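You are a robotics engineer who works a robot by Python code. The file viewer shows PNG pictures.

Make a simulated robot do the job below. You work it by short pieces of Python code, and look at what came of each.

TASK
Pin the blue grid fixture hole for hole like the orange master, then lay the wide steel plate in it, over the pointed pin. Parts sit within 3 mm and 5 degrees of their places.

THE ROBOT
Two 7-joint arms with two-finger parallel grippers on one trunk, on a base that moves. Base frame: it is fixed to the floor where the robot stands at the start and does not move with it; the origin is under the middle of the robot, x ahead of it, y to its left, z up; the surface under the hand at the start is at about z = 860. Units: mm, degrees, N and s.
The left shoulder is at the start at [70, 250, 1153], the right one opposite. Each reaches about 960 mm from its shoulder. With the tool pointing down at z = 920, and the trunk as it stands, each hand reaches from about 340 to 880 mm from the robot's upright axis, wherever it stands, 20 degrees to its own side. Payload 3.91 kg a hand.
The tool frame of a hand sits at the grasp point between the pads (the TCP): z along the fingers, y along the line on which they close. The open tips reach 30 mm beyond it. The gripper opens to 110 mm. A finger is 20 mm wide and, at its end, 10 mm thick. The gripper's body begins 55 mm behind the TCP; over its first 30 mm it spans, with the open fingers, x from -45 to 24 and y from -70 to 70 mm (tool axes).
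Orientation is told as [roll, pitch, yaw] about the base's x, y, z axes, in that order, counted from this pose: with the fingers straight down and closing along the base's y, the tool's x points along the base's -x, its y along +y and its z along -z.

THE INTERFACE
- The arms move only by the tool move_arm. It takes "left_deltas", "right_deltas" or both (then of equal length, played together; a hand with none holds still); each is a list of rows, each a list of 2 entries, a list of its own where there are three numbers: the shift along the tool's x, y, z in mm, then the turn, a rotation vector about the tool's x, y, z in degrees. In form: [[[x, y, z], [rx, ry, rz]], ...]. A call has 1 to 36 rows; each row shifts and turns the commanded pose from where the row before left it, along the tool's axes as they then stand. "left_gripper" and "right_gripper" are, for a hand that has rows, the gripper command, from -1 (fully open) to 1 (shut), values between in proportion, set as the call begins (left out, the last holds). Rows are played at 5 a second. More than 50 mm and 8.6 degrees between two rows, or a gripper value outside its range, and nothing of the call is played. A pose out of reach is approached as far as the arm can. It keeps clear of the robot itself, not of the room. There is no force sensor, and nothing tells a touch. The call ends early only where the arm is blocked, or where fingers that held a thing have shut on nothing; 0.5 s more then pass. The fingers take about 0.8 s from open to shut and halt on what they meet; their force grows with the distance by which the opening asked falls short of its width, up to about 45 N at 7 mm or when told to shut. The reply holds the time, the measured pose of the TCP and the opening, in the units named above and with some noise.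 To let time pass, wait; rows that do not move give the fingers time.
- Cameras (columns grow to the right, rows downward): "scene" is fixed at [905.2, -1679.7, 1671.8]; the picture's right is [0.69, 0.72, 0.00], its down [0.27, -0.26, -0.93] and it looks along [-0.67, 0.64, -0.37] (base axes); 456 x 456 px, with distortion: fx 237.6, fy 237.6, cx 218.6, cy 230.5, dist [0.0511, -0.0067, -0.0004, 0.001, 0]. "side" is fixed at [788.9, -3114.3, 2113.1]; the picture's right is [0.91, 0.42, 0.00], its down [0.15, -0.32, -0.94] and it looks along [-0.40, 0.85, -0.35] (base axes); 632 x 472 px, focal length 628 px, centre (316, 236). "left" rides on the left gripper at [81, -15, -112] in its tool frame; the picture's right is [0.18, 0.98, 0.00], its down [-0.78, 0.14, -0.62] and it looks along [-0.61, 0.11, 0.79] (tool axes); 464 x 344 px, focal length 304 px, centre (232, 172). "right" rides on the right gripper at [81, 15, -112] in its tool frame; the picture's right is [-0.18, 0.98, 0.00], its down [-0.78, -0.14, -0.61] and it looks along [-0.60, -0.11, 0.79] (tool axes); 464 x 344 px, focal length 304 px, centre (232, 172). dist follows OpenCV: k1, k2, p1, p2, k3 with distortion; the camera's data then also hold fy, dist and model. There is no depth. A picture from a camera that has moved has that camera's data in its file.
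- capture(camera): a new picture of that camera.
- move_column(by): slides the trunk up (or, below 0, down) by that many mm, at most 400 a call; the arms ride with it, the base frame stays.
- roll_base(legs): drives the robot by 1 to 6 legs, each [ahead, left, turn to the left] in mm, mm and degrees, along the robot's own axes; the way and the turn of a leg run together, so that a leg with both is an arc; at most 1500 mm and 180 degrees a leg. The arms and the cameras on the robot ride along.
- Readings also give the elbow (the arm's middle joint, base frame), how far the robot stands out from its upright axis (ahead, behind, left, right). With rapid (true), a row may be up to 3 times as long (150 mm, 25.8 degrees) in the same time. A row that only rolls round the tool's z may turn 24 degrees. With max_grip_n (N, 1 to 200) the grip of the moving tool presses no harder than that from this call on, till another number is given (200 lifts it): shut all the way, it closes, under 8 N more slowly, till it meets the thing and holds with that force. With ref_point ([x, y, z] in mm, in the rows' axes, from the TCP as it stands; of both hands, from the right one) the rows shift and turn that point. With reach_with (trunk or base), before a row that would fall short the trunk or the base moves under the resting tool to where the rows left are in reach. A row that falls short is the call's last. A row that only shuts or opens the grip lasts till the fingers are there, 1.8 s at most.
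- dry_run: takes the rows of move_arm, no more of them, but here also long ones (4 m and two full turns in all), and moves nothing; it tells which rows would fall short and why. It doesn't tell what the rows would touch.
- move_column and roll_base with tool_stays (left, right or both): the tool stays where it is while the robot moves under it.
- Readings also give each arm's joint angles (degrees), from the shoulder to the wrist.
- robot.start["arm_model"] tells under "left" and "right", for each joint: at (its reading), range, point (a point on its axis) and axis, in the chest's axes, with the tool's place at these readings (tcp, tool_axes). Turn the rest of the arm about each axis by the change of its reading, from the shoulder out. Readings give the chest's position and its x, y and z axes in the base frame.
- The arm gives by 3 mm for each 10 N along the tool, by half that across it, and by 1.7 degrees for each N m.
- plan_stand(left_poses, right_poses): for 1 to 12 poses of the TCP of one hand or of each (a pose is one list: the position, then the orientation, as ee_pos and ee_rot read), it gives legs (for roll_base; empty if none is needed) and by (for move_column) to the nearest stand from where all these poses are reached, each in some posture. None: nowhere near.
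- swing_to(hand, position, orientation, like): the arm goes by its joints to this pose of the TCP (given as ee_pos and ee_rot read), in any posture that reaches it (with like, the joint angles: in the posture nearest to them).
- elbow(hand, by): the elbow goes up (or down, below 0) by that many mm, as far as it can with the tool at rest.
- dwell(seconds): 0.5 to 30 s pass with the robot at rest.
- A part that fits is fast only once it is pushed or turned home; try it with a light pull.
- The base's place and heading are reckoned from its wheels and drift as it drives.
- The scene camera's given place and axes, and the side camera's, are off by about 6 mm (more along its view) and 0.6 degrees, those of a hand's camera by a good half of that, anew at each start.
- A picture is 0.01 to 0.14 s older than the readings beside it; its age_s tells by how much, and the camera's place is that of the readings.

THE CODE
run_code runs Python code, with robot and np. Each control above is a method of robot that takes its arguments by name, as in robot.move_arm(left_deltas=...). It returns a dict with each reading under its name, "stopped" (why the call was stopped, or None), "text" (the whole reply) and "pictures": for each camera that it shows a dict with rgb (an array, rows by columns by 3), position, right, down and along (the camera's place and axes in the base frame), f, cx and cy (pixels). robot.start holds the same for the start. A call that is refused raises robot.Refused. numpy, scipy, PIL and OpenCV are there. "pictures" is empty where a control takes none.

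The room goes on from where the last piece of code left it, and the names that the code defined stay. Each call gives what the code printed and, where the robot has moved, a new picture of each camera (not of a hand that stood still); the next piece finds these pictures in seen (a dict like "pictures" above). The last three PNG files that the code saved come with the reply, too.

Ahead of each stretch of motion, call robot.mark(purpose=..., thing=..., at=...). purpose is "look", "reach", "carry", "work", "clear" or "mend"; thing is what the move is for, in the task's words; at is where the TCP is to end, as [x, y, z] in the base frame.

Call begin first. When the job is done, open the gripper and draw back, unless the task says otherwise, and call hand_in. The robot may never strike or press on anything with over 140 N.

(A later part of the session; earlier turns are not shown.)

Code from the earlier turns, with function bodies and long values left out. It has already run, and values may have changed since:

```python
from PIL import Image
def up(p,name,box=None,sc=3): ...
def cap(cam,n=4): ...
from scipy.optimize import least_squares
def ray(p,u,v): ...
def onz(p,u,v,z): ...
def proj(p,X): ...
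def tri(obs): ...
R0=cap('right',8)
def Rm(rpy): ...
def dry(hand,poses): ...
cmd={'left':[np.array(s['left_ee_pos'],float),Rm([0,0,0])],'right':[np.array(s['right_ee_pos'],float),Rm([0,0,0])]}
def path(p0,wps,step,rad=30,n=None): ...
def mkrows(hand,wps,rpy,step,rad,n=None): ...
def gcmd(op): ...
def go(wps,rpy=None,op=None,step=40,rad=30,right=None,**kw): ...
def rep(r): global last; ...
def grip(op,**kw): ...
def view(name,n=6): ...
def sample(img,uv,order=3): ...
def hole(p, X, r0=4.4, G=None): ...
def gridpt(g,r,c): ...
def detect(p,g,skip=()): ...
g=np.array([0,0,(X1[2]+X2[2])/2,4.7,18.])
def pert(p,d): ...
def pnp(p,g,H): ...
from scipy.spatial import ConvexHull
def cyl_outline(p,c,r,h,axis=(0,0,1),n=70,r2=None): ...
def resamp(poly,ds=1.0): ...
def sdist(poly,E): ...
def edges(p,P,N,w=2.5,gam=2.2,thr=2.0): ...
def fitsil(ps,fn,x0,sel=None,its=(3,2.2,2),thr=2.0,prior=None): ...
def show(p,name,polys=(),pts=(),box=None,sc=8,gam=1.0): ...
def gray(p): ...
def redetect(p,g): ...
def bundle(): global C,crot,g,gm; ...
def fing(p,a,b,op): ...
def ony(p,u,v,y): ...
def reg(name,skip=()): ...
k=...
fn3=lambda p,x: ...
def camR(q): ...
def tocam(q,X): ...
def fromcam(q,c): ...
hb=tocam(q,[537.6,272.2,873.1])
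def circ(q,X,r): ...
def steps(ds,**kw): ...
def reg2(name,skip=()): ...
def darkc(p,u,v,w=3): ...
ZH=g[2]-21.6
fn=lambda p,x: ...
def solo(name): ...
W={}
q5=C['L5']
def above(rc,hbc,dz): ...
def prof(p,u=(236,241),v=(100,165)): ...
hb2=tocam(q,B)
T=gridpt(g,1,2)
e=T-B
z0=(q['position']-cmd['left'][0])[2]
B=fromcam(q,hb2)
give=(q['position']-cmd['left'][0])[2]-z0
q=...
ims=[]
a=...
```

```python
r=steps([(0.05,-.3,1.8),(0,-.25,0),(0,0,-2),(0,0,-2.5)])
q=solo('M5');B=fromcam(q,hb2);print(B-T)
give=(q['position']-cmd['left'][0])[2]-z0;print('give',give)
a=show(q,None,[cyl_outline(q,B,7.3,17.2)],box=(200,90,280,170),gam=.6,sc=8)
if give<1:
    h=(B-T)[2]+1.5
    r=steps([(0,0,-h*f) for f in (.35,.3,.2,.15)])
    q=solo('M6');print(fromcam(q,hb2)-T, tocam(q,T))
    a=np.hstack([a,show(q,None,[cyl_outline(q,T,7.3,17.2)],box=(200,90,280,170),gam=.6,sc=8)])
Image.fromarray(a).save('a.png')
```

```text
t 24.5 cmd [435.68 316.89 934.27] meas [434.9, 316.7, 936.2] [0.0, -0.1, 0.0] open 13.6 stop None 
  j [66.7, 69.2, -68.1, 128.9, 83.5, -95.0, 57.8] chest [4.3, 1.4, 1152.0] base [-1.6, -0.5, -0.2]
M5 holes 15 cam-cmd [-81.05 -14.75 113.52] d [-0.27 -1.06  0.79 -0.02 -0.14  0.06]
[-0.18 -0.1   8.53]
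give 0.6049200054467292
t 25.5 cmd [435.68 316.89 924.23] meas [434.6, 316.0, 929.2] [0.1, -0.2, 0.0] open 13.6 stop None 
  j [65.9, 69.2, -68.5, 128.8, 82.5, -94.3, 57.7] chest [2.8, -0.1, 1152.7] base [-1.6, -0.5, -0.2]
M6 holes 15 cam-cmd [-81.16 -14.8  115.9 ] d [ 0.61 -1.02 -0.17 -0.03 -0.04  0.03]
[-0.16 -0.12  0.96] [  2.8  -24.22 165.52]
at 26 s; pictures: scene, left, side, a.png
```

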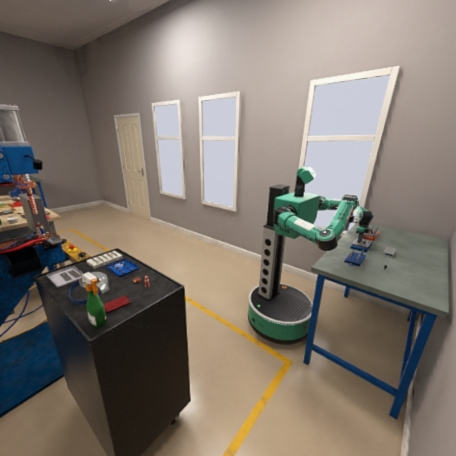

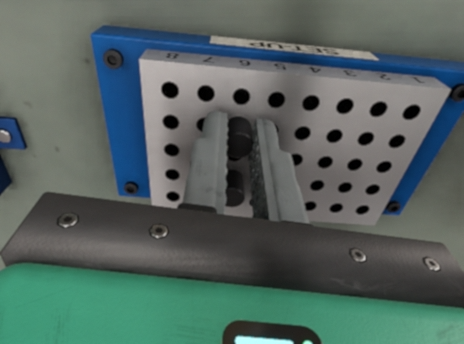

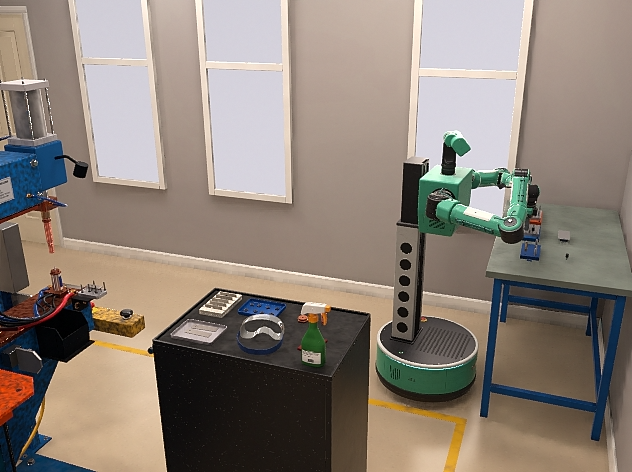

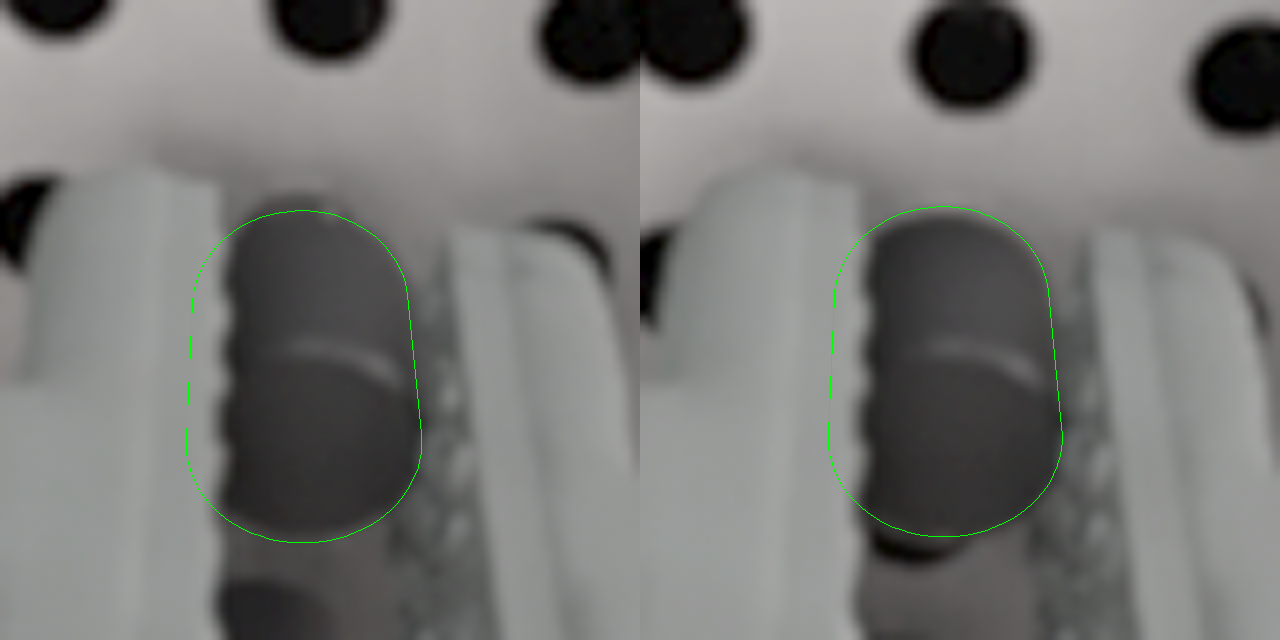

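```python
r=steps([(0.1,.5,-1.5)])
q=solo('M7');print(fromcam(q,hb2)-T, tocam(q,T))
show(q,'a.png',[cyl_outline(q,T,7.3,17.2)],box=(200,90,280,170),gam=.6,sc=8);
for wp in [(420,-250,1108),(400,-280,1108)]:
    rows,_=mkrows('right',[wp],None,40,30); print(robot.dry_run(right_deltas=rows)['text'])
```

```text
t 25.8 cmd [435.78 317.39 922.73] meas [434.7, 316.0, 929.2] [0.1, -0.2, 0.0] open 13.6 stop None 
  j [65.8, 69.2, -68.4, 128.8, 82.5, -94.3, 57.7] chest [2.6, -0.2, 1152.6] base [-1.6, -0.5, -0.2]
M7 holes 15 cam-cmd [-81.25 -15.35 117.38] d [ 0.63 -1.06 -0.19 -0.02 -0.05  0.02]
[-0.15 -0.13  0.93] [  2.81 -24.21 165.5 ]
every row is in reach
every row is in reach
at 26 s; pictures: scene, side, a.png
```

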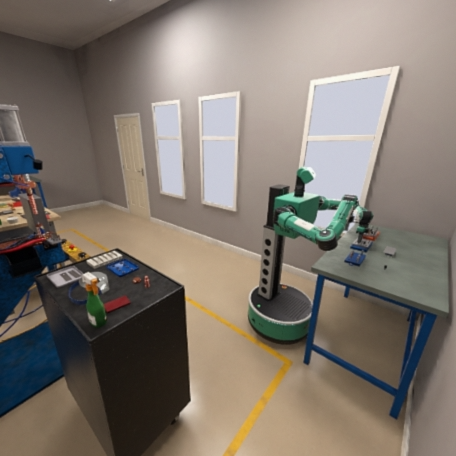

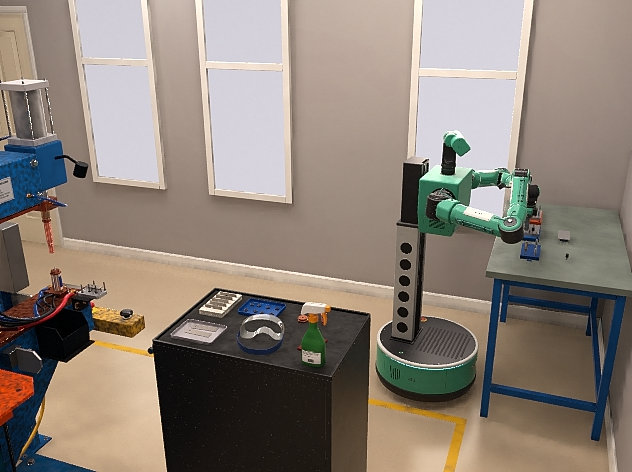

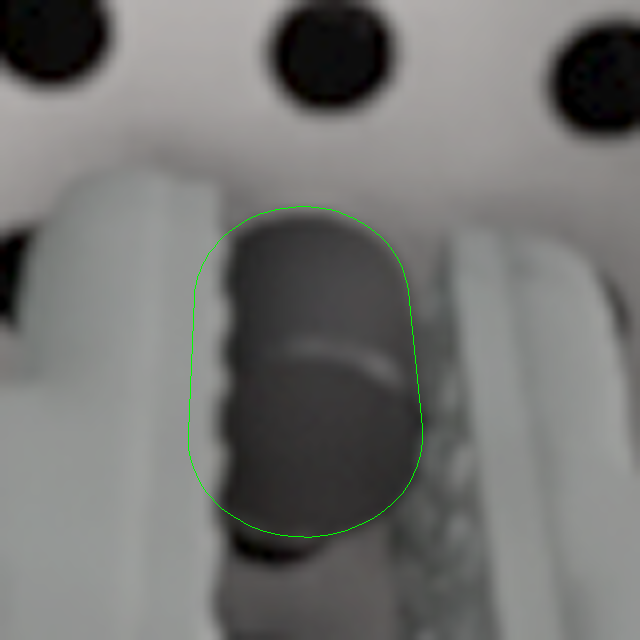

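```python
c=cmd['left'][0].copy()
robot.mark(purpose='clear',thing='second black rest pin',at=[c[0],c[1],975])
r=steps([(0,0,4)],left_gripper=gcmd(32))
robot.mark(purpose='reach',thing='third black rest pin',at=[669,51,905])
r=go([(c[0],c[1],978),(669,51,978),(669,51,945)],step=36,rad=24,right=[(420,-250,1108)])
q=solo('N0')
up(q,'a.png',sc=2)
```

```text
t 26.6 cmd [435.78 317.39 926.73] meas [435.7, 317.3, 926.3] [0.0, -0.1, 0.0] open 31.8 stop None 
  j [65.8, 69.2, -68.4, 128.8, 82.4, -94.2, 57.7] chest [3.2, 0.9, 1152.9] base [-1.6, -0.5, -0.2]
t 30.6 cmd [669.  51. 945.] meas [668.9, 52.6, 946.6] [0.1, -0.1, 0.0] open 31.8 stop None 
  j [81.0, 17.8, -77.8, 77.3, 79.2, -97.2, 57.9] chest [4.7, -1.0, 1152.4] base [-1.6, -0.5, -0.2]
N0 holes 0 cam-cmd [-80.4 -15.7 112.8] d [0. 0. 0. 0. 0. 0.]
at 31 s; pictures: scene, right, left, side, a.png
```

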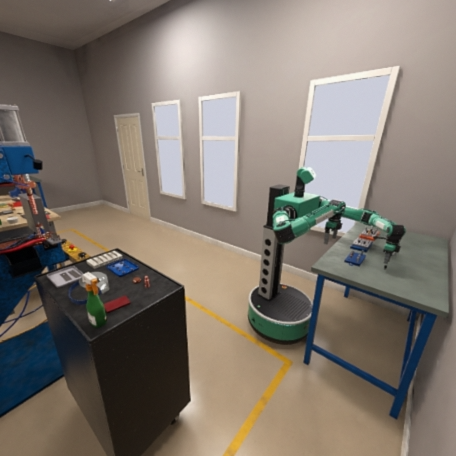

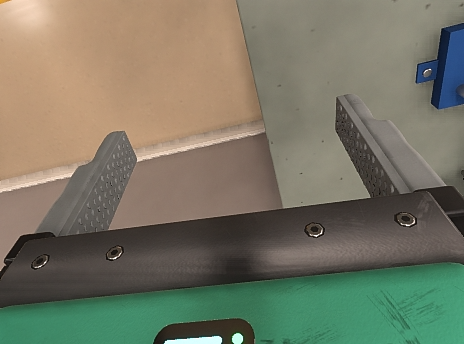

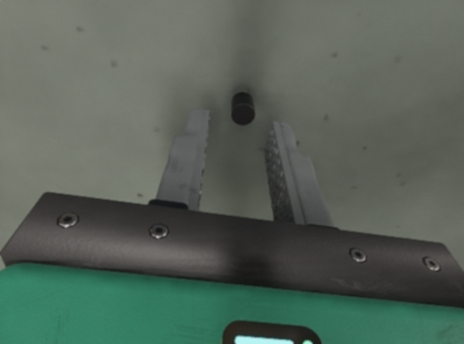

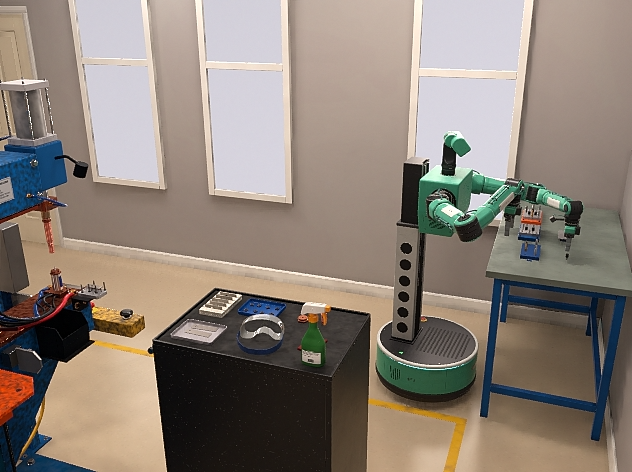

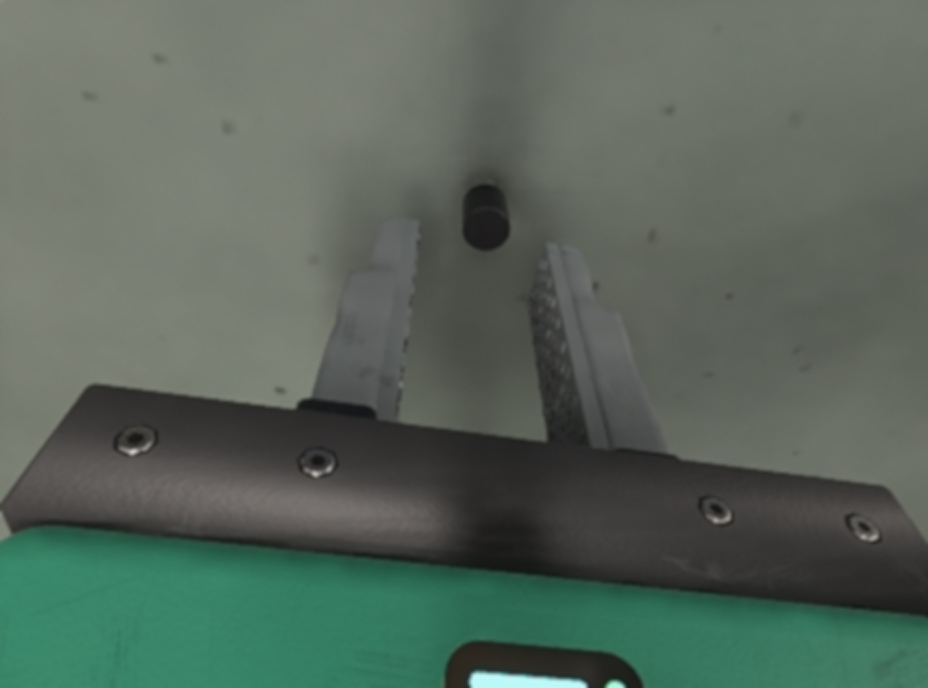

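```python
HC=hb.copy()
x,Es,e=fitsil([q],fn,[*onz(q,243,108,ZH+8.5)[:2],7.35,17.1]);print(x,e);K3=x
tgt=cmd['left'][0]+np.r_[x[:2],ZH]-fromcam(q,HC);print(tgt)
assert abs(x[2]-7.35)<.4 and abs(x[3]-17.1)<1.5
robot.mark(purpose='reach',thing='third black rest pin',at=tgt.tolist())
r=go([tgt+[0,0,24],tgt],step=15,rad=10)
q=solo('N1')
x,Es,e=fitsil([q],fn,K3);err=np.r_[x[:2],ZH]-fromcam(q,HC);print(x,e,'err',err)
show(q,'a.png',[fn(q,x)],Es,box=(170,70,320,180),gam=.7,sc=6);
```

```text
[671.39  57.44   7.32  17.46] 0.0972333858050547
[672.43  55.38 904.6 ]
t 32.0 cmd [672.43  55.38 904.6 ] meas [671.9, 54.3, 904.0] [0.2, -0.1, 0.0] open 31.8 stop None 
  j [77.8, 17.7, -78.9, 76.0, 76.7, -94.2, 56.7] chest [4.8, -1.2, 1152.4] base [-1.6, -0.5, -0.2]
N1 holes 0 cam-cmd [-80.03 -15.88 110.9 ] d [0. 0. 0. 0. 0. 0.]
[671.23  58.88   7.33  17.08] 0.0987030225055463 err [-0.38  1.59  1.99]
at 32 s; pictures: scene, left, side, a.png
```

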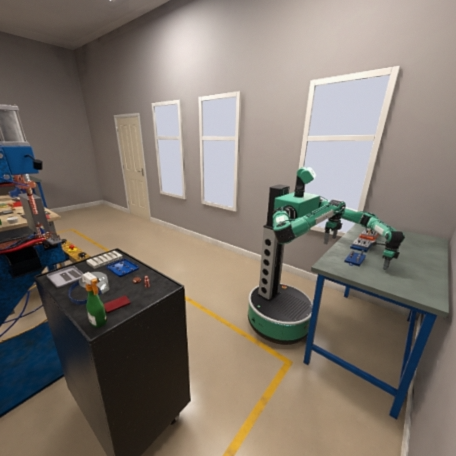

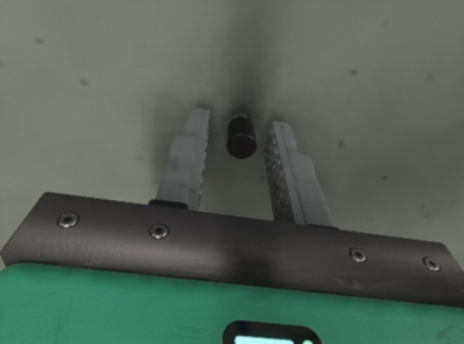

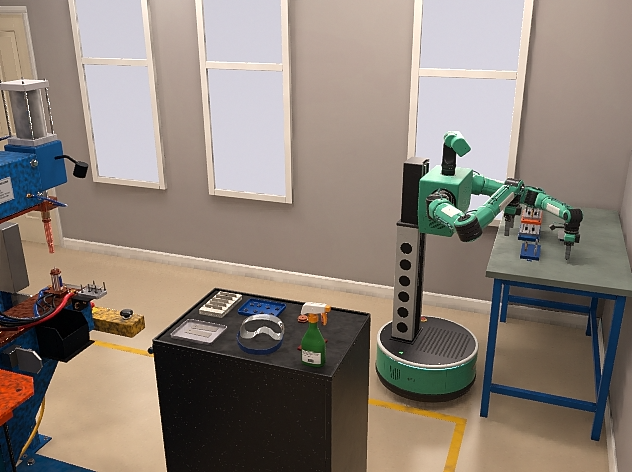

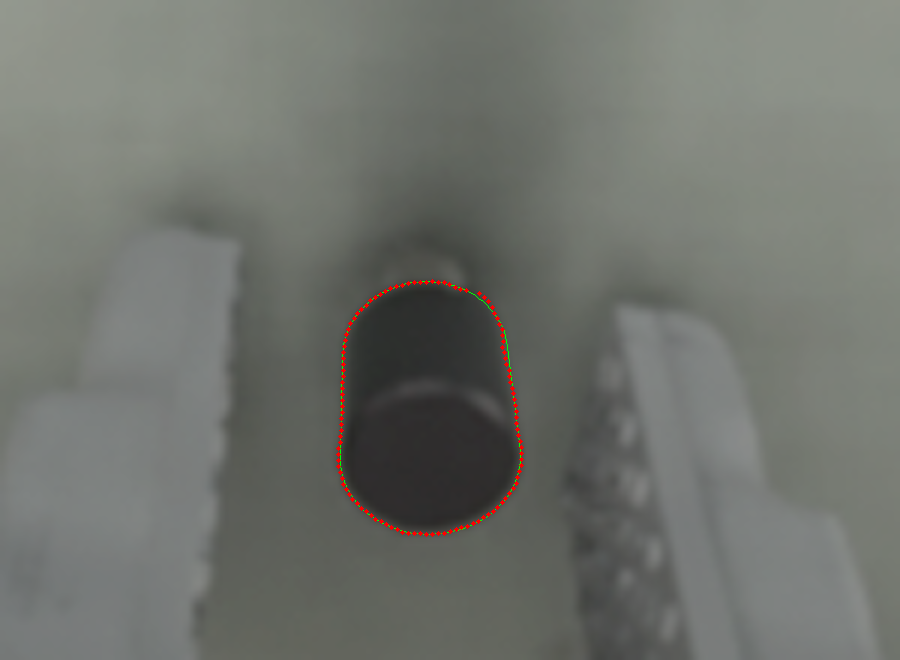

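```python
r=go([cmd['left'][0]+[0,err[1],0]]);qa=solo('N2')
xa,Es,e=fitsil([qa],fn,x);print(xa,np.r_[xa[:2],ZH]-fromcam(qa,HC))
r=grip(0,max_grip_n=30)
assert 12<r['left_opening']<15
q=solo('N3');a=show(q,None,[cyl_outline(q,fromcam(q,hb),7.3,17.2)],box=(200,90,280,170),gam=.6,sc=8)
tgt=above((2,5),hb2,20)
robot.mark(purpose='carry',thing='third black rest pin',at=(tgt-[0,0,20]).tolist())
c=cmd['left'][0]
r=go([(c[0],c[1],985),(tgt[0],tgt[1],985),tgt],step=36,rad=20)
q=solo('N4')
B=fromcam(q,hb);T=gridpt(g,2,5);print(B,T)
b=show(q,None,[cyl_outline(q,B,7.3,17.2),circ(q,B-[0,0,14.8],4),circ(q,T,4.5)],box=(200,90,280,170),gam=.6,sc=8)
Image.fromarray(np.hstack([a,b])).save('a.png')
for v,a,b,c in zip(range(100,165),prof(C['L5']),prof(W['M3']),prof(q)): print(v,int(a),int(b),int(c),end=' | ')
```

```text
t 32.6 cmd [672.43  56.97 904.6 ] meas [674.0, 56.5, 904.4] [0.2, -0.1, 0.0] open 31.8 stop None 
  j [77.8, 17.9, -78.8, 76.1, 76.7, -94.2, 56.5] chest [4.8, -1.2, 1152.4] base [-1.6, -0.5, -0.2]
N2 holes 0 cam-cmd [-79.83 -15.07 112.1 ] d [0. 0. 0. 0. 0. 0.]
[671.82  59.57   7.33  17.38] [-0.08  0.05  0.75]
t 33.8 cmd [672.43  56.97 904.6 ] meas [674.0, 57.0, 904.5] [0.0, -0.2, 0.0] open 13.9 stop None 
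  j [77.8, 18.1, -78.7, 76.2, 76.6, -94.0, 56.5] chest [4.8, -1.2, 1152.4] base [-1.6, -0.5, -0.2]
N3 holes 0 cam-cmd [-80.73 -14.67 111.6 ] d [0. 0. 0. 0. 0. 0.]
t 38.2 cmd [449.35 372.77 946.88] meas [451.6, 370.6, 948.7] [0.1, 0.1, 0.0] open 13.9 stop None 
  j [70.1, 75.0, -69.8, 124.1, 86.1, -93.6, 48.1] chest [3.1, -0.2, 1152.7] base [-1.6, -0.5, -0.2]
N4 holes 17 cam-cmd [-78.77 -17.37 113.28] d [-1.02  0.3  -1.04  0.08  0.02  0.1 ]
[449.73 373.35 915.62] [448.51 375.13 894.55]
100 118 125 124 | 101 116 118 106 | 102 114 88 68 | 103 114 44 27 | 104 116 10 4 | 105 104 0 0 | 106 67 0 0 | 107 22 0 0 | 108 15 0 0 | 109 56 13 17 | 110 91 51 57 | 111 103 84 91 | 112 103 98 102 | 113 103 100 102 | 114 95 100 101 | 115 65 93 94 | 116 35 67 70 | 117 31 40 42 | 118 32 31 32 | 119 32 31 33 | 120 32 31 33 | 121 32 31 33 | 122 32 31 33 | 123 31 31 33 | 124 31 31 32 | 125 32 31 33 | 126 32 30 33 | 127 32 30 32 | 128 32 30 32 | 129 32 30 33 | 130 35 30 32 | 131 42 31 33 | 132 42 36 37 | 133 32 38 41 | 134 25 32 36 | 135 24 24 26 | 136 23 22 20 | 137 23 22 21 | 138 22 22 21 | 139 21 21 21 | 140 21 21 21 | 141 21 21 21 | 142 20 20 21 | 143 20 20 20 | 144 19 20 20 | 145 19 19 19 | 146 18 18 19 | 147 17 18 18 | 148 17 17 17 | 149 17 17 17 | 150 17 17 17 | 151 17 17 16 | 152 17 17 16 | 153 16 16 15 | 154 16 16 15 | 155 25 16 15 | 156 49 22 15 | 157 65 28 20 | 158 61 27 25 | 159 55 24 20 | 160 55 24 22 | 161 56 24 40 | 162 56 25 66 | 163 57 25 87 | 164 58 26 97 |
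at 38 s; pictures: scene, left, side, a.png
```

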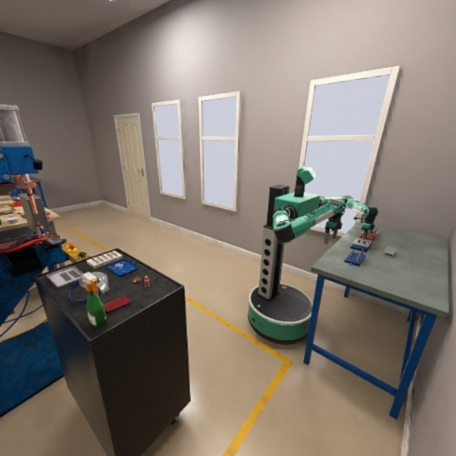

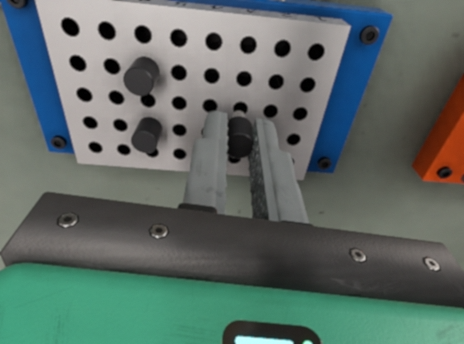

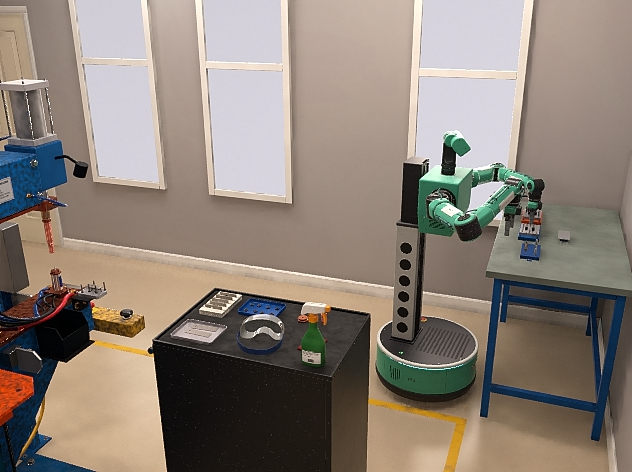

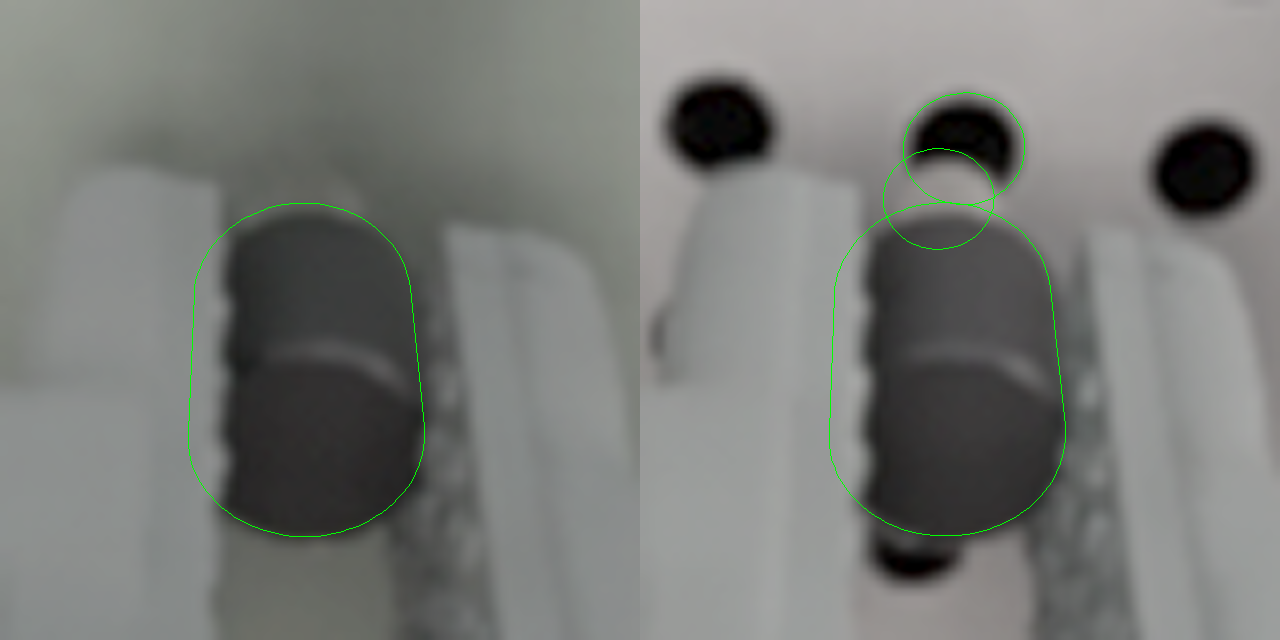

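```python
B1=fromcam(q,hb)
B=onz(q,237.4,127.9,B1[2]+0.7);print(B-B1);B[1]=B1[1]+.1
hb3=tocam(q,B)
def align(q,hc,T,h=14.5):
    e=T-fromcam(q,hc);dz=e[2]+h
    steps([(e[0],e[1],dz*.6),(0,0,dz*.4)]);q=solo('t');print('off',fromcam(q,hc)-T);return q
def insert(q,hc,T,r_,h_,first=8.5):
    z0=(q['position']-cmd['left'][0])[2];e=T-fromcam(q,hc);dz=e[2]+first
    steps([(e[0],e[1],dz*.1),(0,0,dz*.4),(0,0,dz*.5)])
    q=solo('t');B=fromcam(q,hc);give=(q['position']-cmd['left'][0])[2]-z0;print('off',B-T,'give',give)
    a=show(q,None,[cyl_outline(q,B,r_,h_)],box=(200,70,280,170),gam=.6,sc=8)
    if give<1.3:
        h=(B-T)[2]+1.8-give
        steps([(0,0,-h*f) for f in (.45,.35,.2)])
        q=solo('t');print('seat',fromcam(q,hc)-T,'give',(q['position']-cmd['left'][0])[2]-z0,tocam(q,T))
        a=np.hstack([a,show(q,None,[cyl_outline(q,T,r_,h_)],box=(200,70,280,170),gam=.6,sc=8)])
    Image.fromarray(a).save('a.png');return q
robot.mark(purpose='work',thing='third black rest pin',at=(cmd['left'][0]+T-B).tolist())
q=align(q,hb3,T)
q=insert(q,hb3,T,7.3,17.2)
```

```text
[0.06 0.06 0.7 ]
t 38.9 cmd [448.07 374.45 939.61] meas [450.8, 373.4, 940.7] [0.1, 0.1, 0.0] open 13.9 stop None 
  j [69.1, 75.6, -70.2, 124.3, 85.3, -92.5, 47.8] chest [3.1, -0.2, 1152.7] base [-1.6, -0.5, -0.2]
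t holes 16 cam-cmd [-79.87 -16.45 113.19] d [ 0.9  -0.99  0.3   0.03 -0.02  0.09]
off [-0.92  0.93 14.52]
t 40.0 cmd [448.99 373.53 933.6 ] meas [449.7, 372.3, 934.3] [0.1, 0.1, 0.0] open 13.9 stop None 
  j [68.6, 75.4, -70.4, 124.2, 84.7, -91.9, 47.8] chest [3.2, -0.4, 1152.6] base [-1.6, -0.5, -0.2]
t holes 12 cam-cmd [-79.88 -16.39 113.08] d [-0.1   0.63 -0.72  0.01  0.01 -0.02]
off [-0.04 -0.15  8.34] give -0.10827081533125238
t 41.0 cmd [448.99 373.53 923.35] meas [448.8, 372.5, 926.4] [-0.1, -0.1, 0.0] open 13.9 stop None 
  j [67.6, 75.6, -70.8, 124.1, 83.9, -90.6, 47.5] chest [3.7, -1.0, 1154.2] base [-1.6, -0.5, -0.2]
t holes 11 cam-cmd [-80.36 -15.85 114.88] d [ 0.03 -0.52  0.22 -0.   -0.01 -0.  ]
seat [-0.25 -0.05 -0.02] give 1.689816985536936 [  2.94 -23.47 163.59]
at 41 s; pictures: scene, left, side, a.png
```

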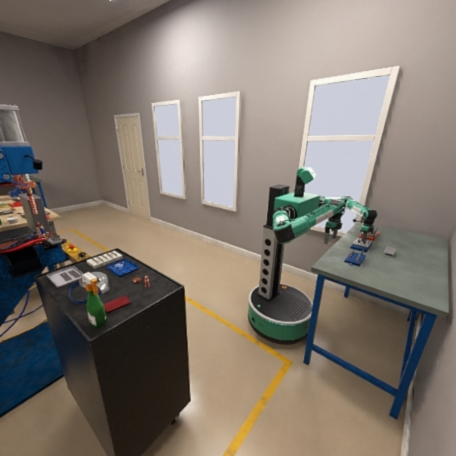

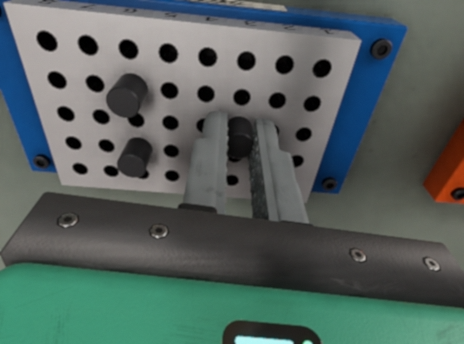

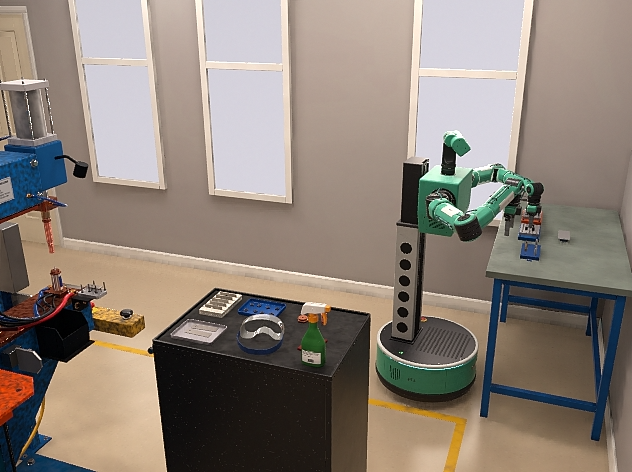

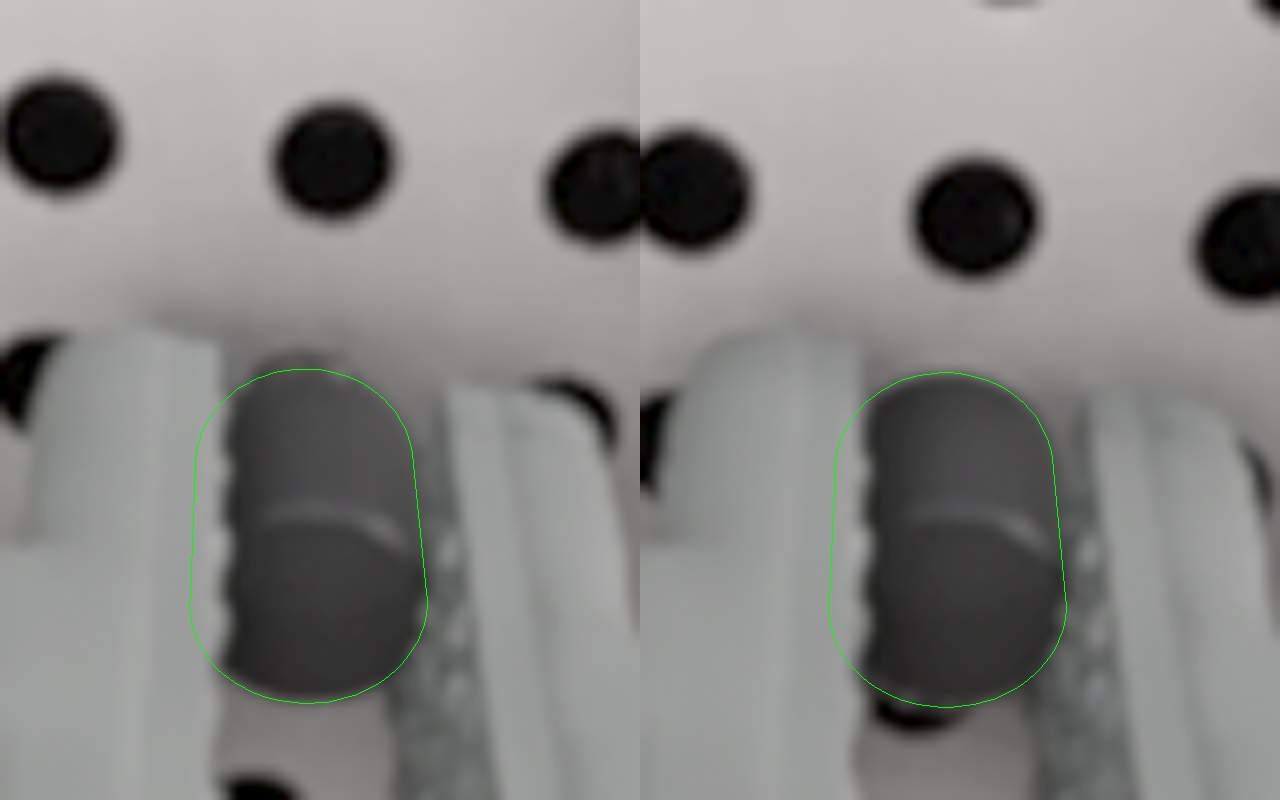

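```python
print(tri([(R0,1236/3-.5,135/3-.5),(C['M0'],287/2-.5,378/2-.5)]))
def go(wps,rpy=None,op=None,step=40,rad=30,hold=0,**kw):
    rows,end=mkrows('left',wps,rpy,step,rad); a=dict(left_deltas=rows+[[[0,0,0],[0,0,0]]]*hold,**kw)
    if op is not None: a['left_gripper']=gcmd(op)
    r=robot.move_arm(**a); cmd['left']=end
    rep(r); assert r['stopped'] is None; return r
c=cmd['left'][0].copy()
robot.mark(purpose='clear',thing='third black rest pin',at=[c[0],c[1],975])
r=steps([(0,0,2)],left_gripper=gcmd(32))
robot.mark(purpose='reach',thing='first grey stop pin',at=[511,130,925])
r=go([(c[0],c[1],978),(510,130,978),(510,130,962)],step=32,rad=24,hold=1)
q=solo('P0')
up(q,'a.png',sc=3)
```

```text
(array([466.7 , 132.92, 872.14]), [np.float64(1.346255992310718), np.float64(1.3462559923108057)])
t 41.6 cmd [448.99 373.53 925.35] meas [449.7, 374.8, 927.4] [-0.1, -0.1, 0.0] open 32.3 stop None 
  j [67.6, 75.6, -70.8, 124.0, 84.0, -90.7, 47.4] chest [2.5, -0.6, 1153.0] base [-1.6, -0.4, -0.2]
t 45.0 cmd [510. 130. 962.] meas [510.0, 131.3, 962.2] [-0.1, -0.1, 0.0] open 32.3 stop None 
  j [77.5, 37.6, -74.9, 114.4, 83.7, -100.6, 74.9] chest [4.1, -0.6, 1152.9] base [-1.6, -0.5, -0.2]
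P0 holes 0 cam-cmd [-80.1 -12.1 112.9] d [0. 0. 0. 0. 0. 0.]
at 45 s; pictures: scene, left, side, a.png
```

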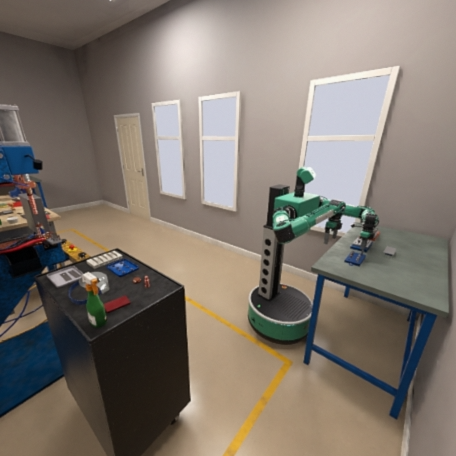

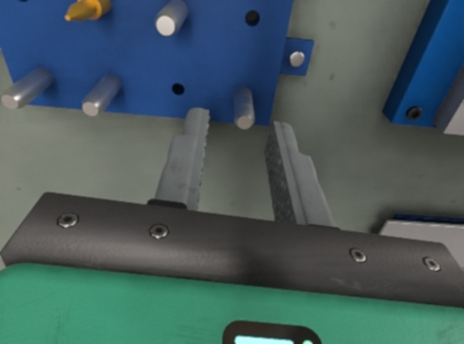

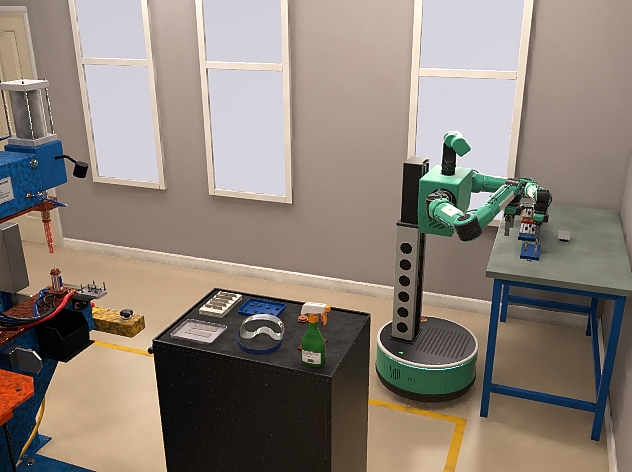

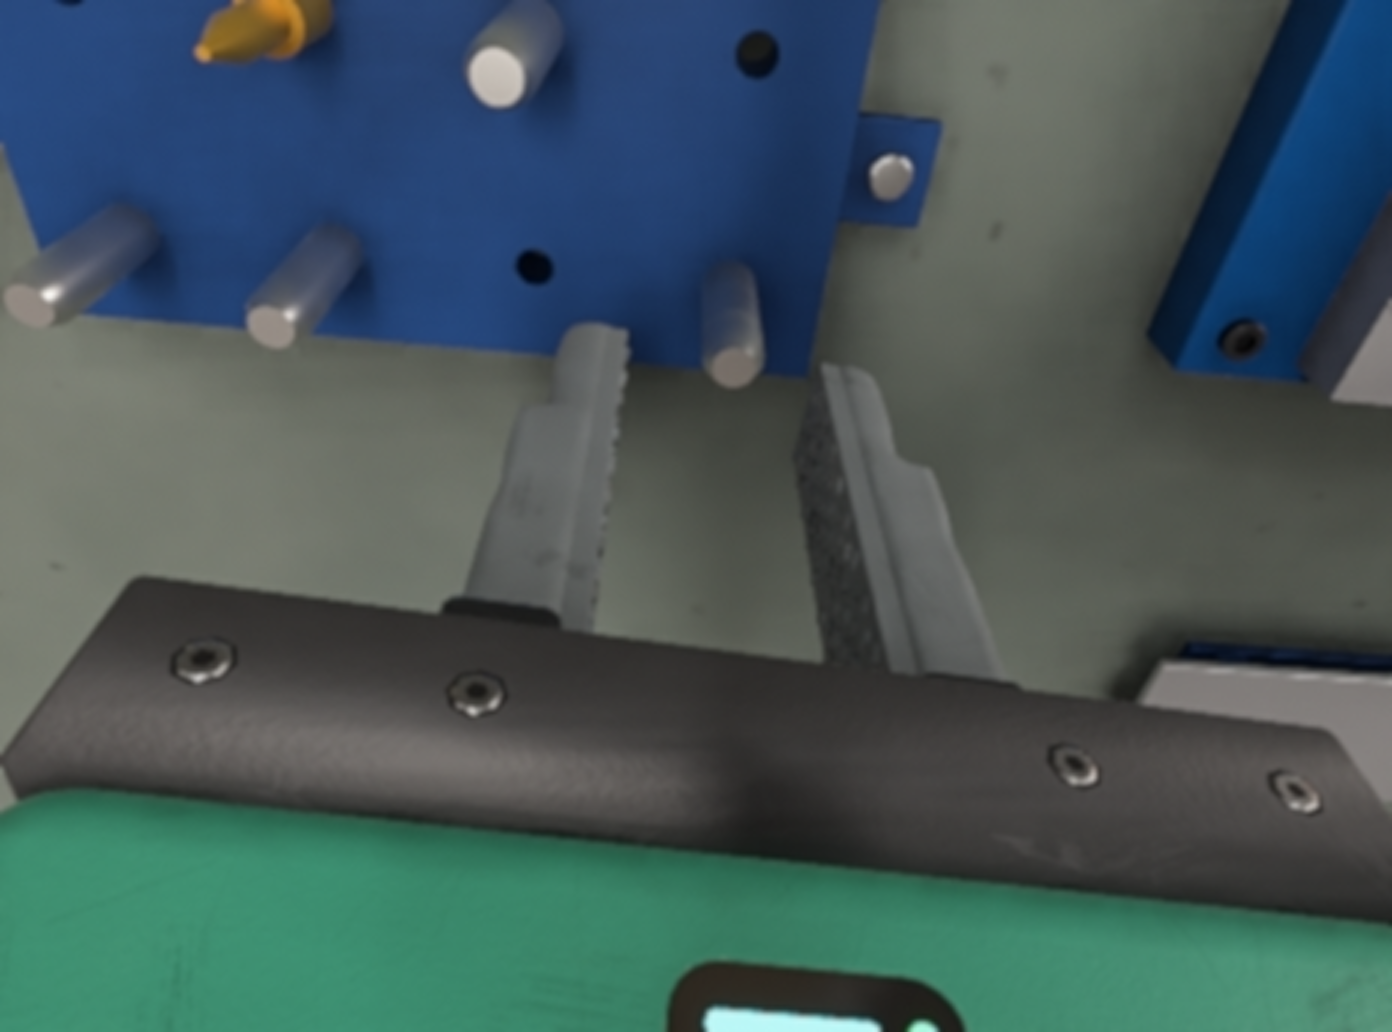

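```python
P0=q
print('hole',tri([(P0,757/3-.5,54/3-.5),(C['M0'],287.5/2-.5,378/2-.5)]))
print('corner',tri([(P0,806/3-.5,377/3-.5),(C['L2'],163/3-.5,182/3-.5),(C['L3'],21,89.5)]))
print('bolt',tri([(C['L2'],654/3-.5,124/3-.5),(C['L0'],259/6-.5,434/6-.5),(C['L3'],224.5,67.5)]))
Xb=tri([(C['L2'],654/3-.5,124/3-.5),(C['L0'],259/6-.5,434/6-.5),(C['L3'],224.5,67.5)])[0]
print(onz(P0,1243/3-.5,339/3-.5,Xb[2]))
def rhole(p,X):
    G=(p['rgb'][...,2]/255.)**2*255*3; return hole(p,X,G=G)
for z in [872,874,876,878]:
    a=rhole(P0,onz(P0,252,17.5,z));b=rhole(P0,onz(P0,178,88.5,z));A=onz(P0,*a[0],z);B=onz(P0,*b[0],z);print(z,A,B,a[1:],b[1:],np.linalg.norm(A-B))
ZR=876.3
fg=lambda p,x:cyl_outline(p,[x[0],x[1],ZR],x[2],x[3])
polys=[];pts=[]
for uv in [(243,96),(111,84),(44,78),(177,8)]:
    x,Es,e=fitsil([P0],fg,[*onz(P0,*uv,ZR)[:2],6,36],sel=lambda p,P,N:P[:,1]>3,thr=1.5);print(x,e);polys.append(fg(P0,x));pts+=Es
show(P0,'a.png',polys,pts,box=(0,0,280,140),sc=5);
```

```text
hole (array([464.82, 135.32, 876.32]), [np.float64(0.8184121524633601), np.float64(0.8184121524633368)])
corner (array([531.95, 163.29, 877.37]), [np.float64(0.7988325467174492), np.float64(0.864744831487297), np.float64(0.7233632218058423)])
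bolt (array([502.28, 258.25, 880.28]), [np.float64(0.2908664620301274), np.float64(0.22114729487202142), np.float64(0.465527111517315)])
[503.26 260.79 880.28]
872 [466.14 136.73 872.  ] [519.1   95.64 872.  ] (np.float64(4.531853633091772), np.float64(0.04598308952467371)) (np.float64(4.488564708751879), np.float64(0.05583797970997173)) 67.03729455213069
874 [465.78 136.55 874.  ] [518.23  95.86 874.  ] (np.float64(4.484650948906023), np.float64(0.04573944957339351)) (np.float64(4.444647628899546), np.float64(0.055429686770481865)) 66.3762212379937
876 [465.42 136.36 876.  ] [517.35  96.08 876.  ] (np.float64(4.438216261905611), np.float64(0.04526532886185458)) (np.float64(4.40054904252847), np.float64(0.05462866705230751)) 65.71481091220676
878 [465.06 136.17 878.  ] [516.47  96.3  878.  ] (np.float64(4.392495157783635), np.float64(0.04447845463657721)) (np.float64(4.356909751608145), np.float64(0.054005950979398996)) 65.05415229816509
[513.5  140.12   6.    35.69] 0.1049578412742278
[520.51  52.13   5.92  37.09] 0.19692999979170622
[524.4    7.88   5.95  37.26] 0.28984995319101436
[469.27  91.96   6.01  31.92] 0.18205197461322342
at 45 s; pictures: a.png
```

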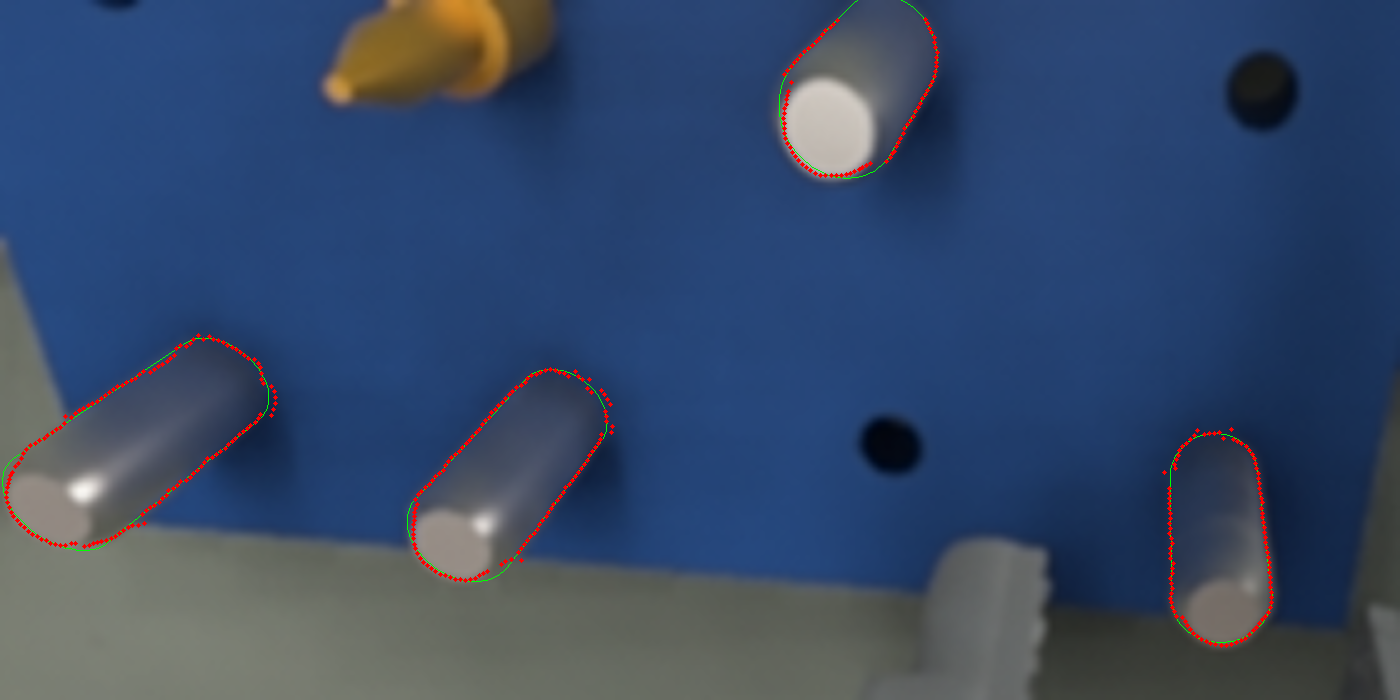

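```python
ZR=877.5
x,Es,e=fitsil([P0],fg,[513,140,6,36],thr=1.5);print(x)
GC=tocam(q5,fromcam(q5,hb)+[0.3,0.05,-17.7])
tgt=cmd['left'][0]+np.r_[x[:2],ZR]-fromcam(P0,GC);print(tgt)
robot.mark(purpose='reach',thing='first grey stop pin',at=tgt.tolist())
r=go([tgt+[0,0,25],tgt],step=15,rad=10,op=28,hold=1)
q=solo('P1')
x,Es,e=fitsil([q],fg,[*fromcam(q,GC)[:2],6,36.5],thr=1.2,its=(4,3,2));err=np.r_[x[:2],ZR]-fromcam(q,GC);print(x,e,'err',err)
show(q,'a.png',[fg(q,x)],Es,box=(120,10,320,180),gam=.7,sc=6);
```

```text
[512.98 139.98   5.96  35.51]
[513.25 134.87 926.77]
t 46.4 cmd [513.25 134.87 926.77] meas [512.8, 136.0, 927.1] [0.0, 0.0, 0.0] open 28.6 stop None 
  j [74.5, 38.2, -76.6, 113.9, 80.1, -98.1, 73.5] chest [4.1, -0.6, 1152.9] base [-1.6, -0.5, -0.2]
P1 holes 0 cam-cmd [-81.85 -13.17 113.23] d [0. 0. 0. 0. 0. 0.]
[511.23 139.14   5.92  37.17] 0.34153033449858583 err [-0.02  0.25 -0.33]
at 46 s; pictures: scene, left, side, a.png
```

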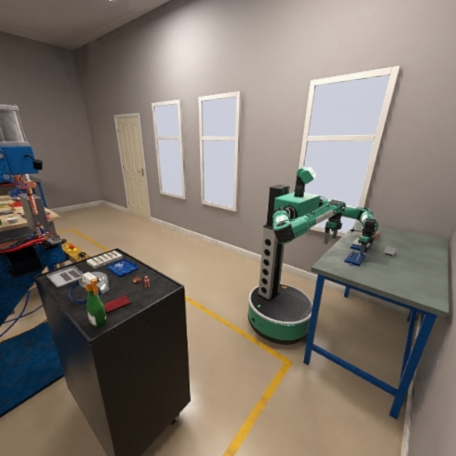

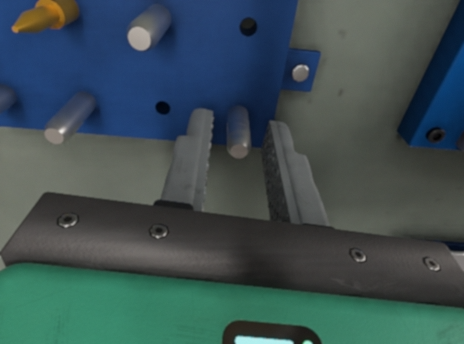

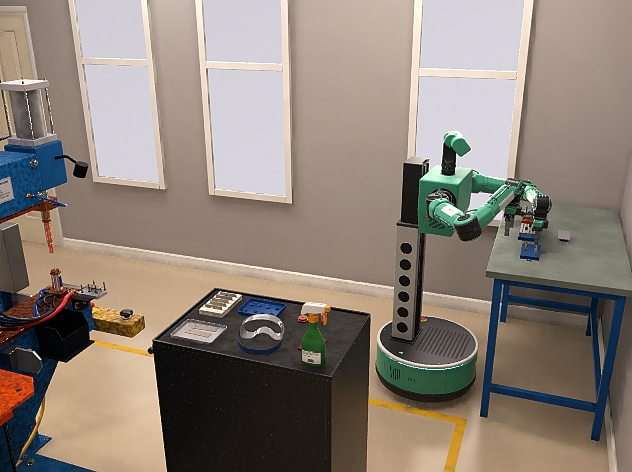

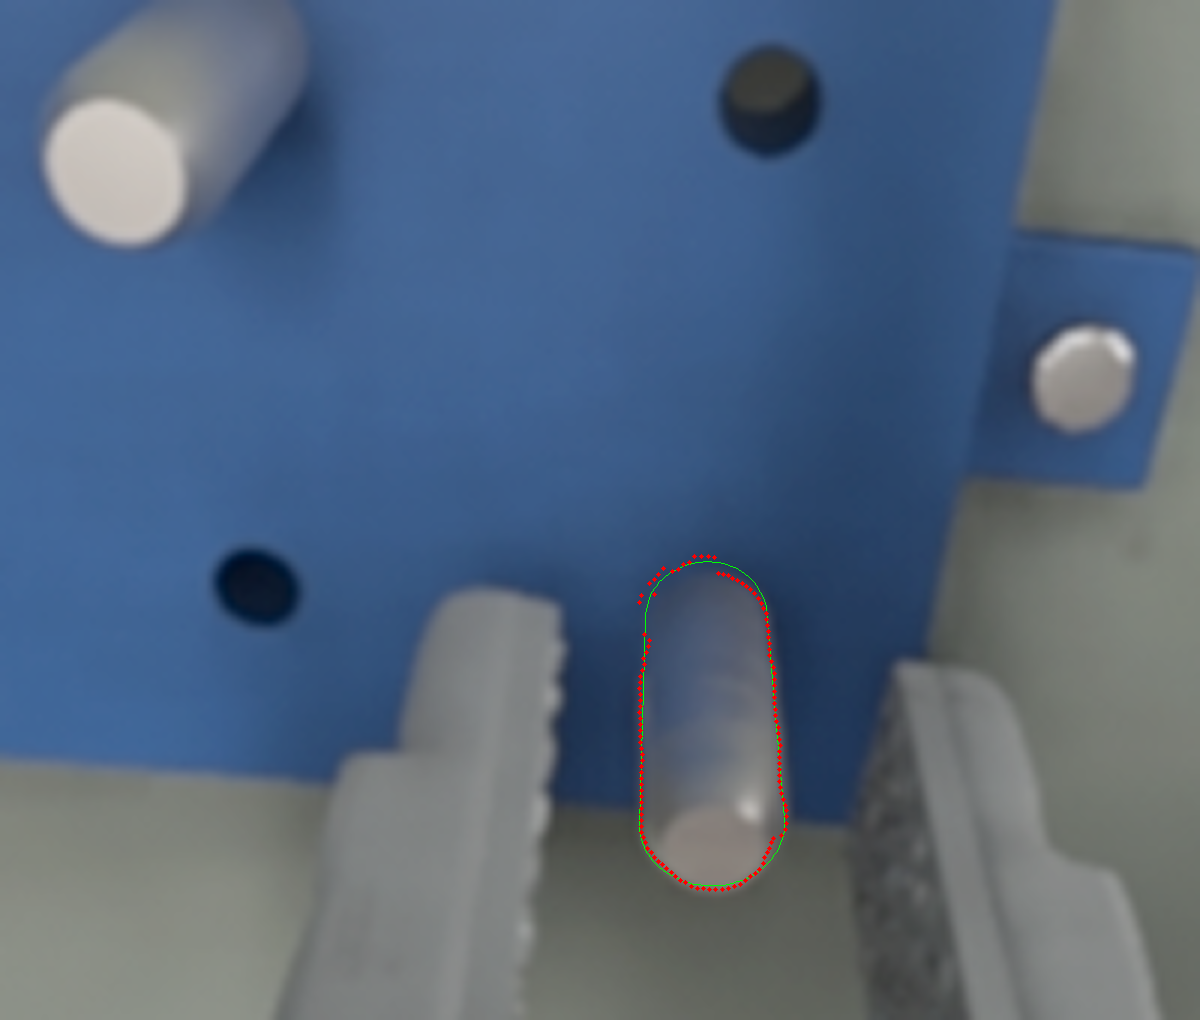

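```python
def rackpt(k,r,c):
    a=np.radians(k[3]);u,v=48*r,44*c;return np.array([k[0]+u*np.cos(a)-v*np.sin(a),k[1]+u*np.sin(a)+v*np.cos(a),k[2]])
rk=np.array([0,0,ZR,4.74]);rk[:2]=np.array([464.5,135])-rackpt(rk,0,3)[:2]
EMPTY=[(0,0),(0,3),(1,2)]
def rackfit(q):
    H={}
    for rc in EMPTY:
        h=rhole(q,rackpt(rk,*rc))
        if h is not None and h[2]<.15 and 4<h[1]<4.9: H[rc]=h
    o=least_squares(lambda k:np.r_[np.concatenate([proj(q,rackpt(k,*rc))-h[0] for rc,h in H.items()])/.1,(k[3]-4.74)/.15,(k[2]-ZR)/1.],rk)
    print('rack',o.x,list(H),[round(h[1],2) for h in H.values()],o.fun);return o.x
rackfit(P0);rackfit(q)
r=grip(0,max_grip_n=30)
q=solo('P2');k=rackfit(q);B=rackpt(k,1,3);print(B-fromcam(q,GC));gc=tocam(q,B)
show(q,'a.png',[cyl_outline(q,B,6,36.5)],box=(200,70,280,170),gam=.7,sc=8);
```

```text
rack [475.96   4.63 877.82   4.72] [(0, 3), (1, 2)] [np.float64(4.4), np.float64(4.37)] [-0.08 -0.01  0.09 -0.01 -0.16  0.32]
Traceback (most recent call last):
  File "code34", line 13, in <module>
    rackfit(P0);rackfit(q)
                ~~~~~~~^^^
  File "code34", line 11, in rackfit
    o=least_squares(lambda k:np.r_[np.concatenate([proj(q,rackpt(k,*rc))-h[0] for rc,h in H.items()])/.1,(k[3]-4.74)/.15,(k[2]-ZR)/1.],rk)
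  File "code34", line 11, in <lambda>
    o=least_squares(lambda k:np.r_[np.concatenate([proj(q,rackpt(k,*rc))-h[0] for rc,h in H.items()])/.1,(k[3]-4.74)/.15,(k[2]-ZR)/1.],rk)
                                   ~~~~~~~~~~~~~~^^^^^^^^^^^^^^^^^^^^^^^^^^^^^^^^^^^^^^^^^^^^^^^^^^^^
ValueError: need at least one array to concatenate
at 46 s; pictures: none, as the robot has not moved
```

```python
def rhole(p,X):
    X=np.array(X,float); uv=proj(p,X)
    if not(12<uv[0]<452 and 12<uv[1]<190): return None
    f=lambda p,x:circ(p,[x[0],x[1],X[2]],x[2])[:-1][::-1]
    f2=lambda p,x:(lambda P:P[ConvexHull(P).vertices])(f(p,x))
    try: x,Es,e=fitsil([p],f2,[X[0],X[1],4.4],its=(5,3,2),thr=1.5)
    except Exception: return None
    if len(Es[0])<25: return None
    return proj(p,[x[0],x[1],X[2]]),x[2],e
for p in [P0,q]:
    for rc in EMPTY: print(rc,rhole(p,rackpt(rk,*rc)))
rackfit(P0);rackfit(q)
```

```text
(0, 0) None
(0, 3) (array([251.96,  17.89]), np.float64(4.452522437649308), np.float64(0.008792774337877063))
(1, 2) (array([177.73,  88.67]), np.float64(4.4082088293689115), np.float64(0.001736678476021325))
(0, 0) None
(0, 3) (array([247.86,  26.59]), np.float64(4.453328489787677), np.float64(0.09607883261188022))
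(1, 2) (array([162.32, 107.54]), np.float64(4.417693385976954), np.float64(0.004300279367322801))
rack [475.99   4.5  877.68   4.72] [(0, 3), (1, 2)] [np.float64(4.45), np.float64(4.41)] [-0.05 -0.01  0.06  0.   -0.12  0.18]
rack [475.66   4.   876.96   4.76] [(0, 3), (1, 2)] [np.float64(4.45), np.float64(4.42)] [ 0.07 -0.01 -0.09  0.04  0.13 -0.54]
at 46 s; pictures: none, as the robot has not moved
```

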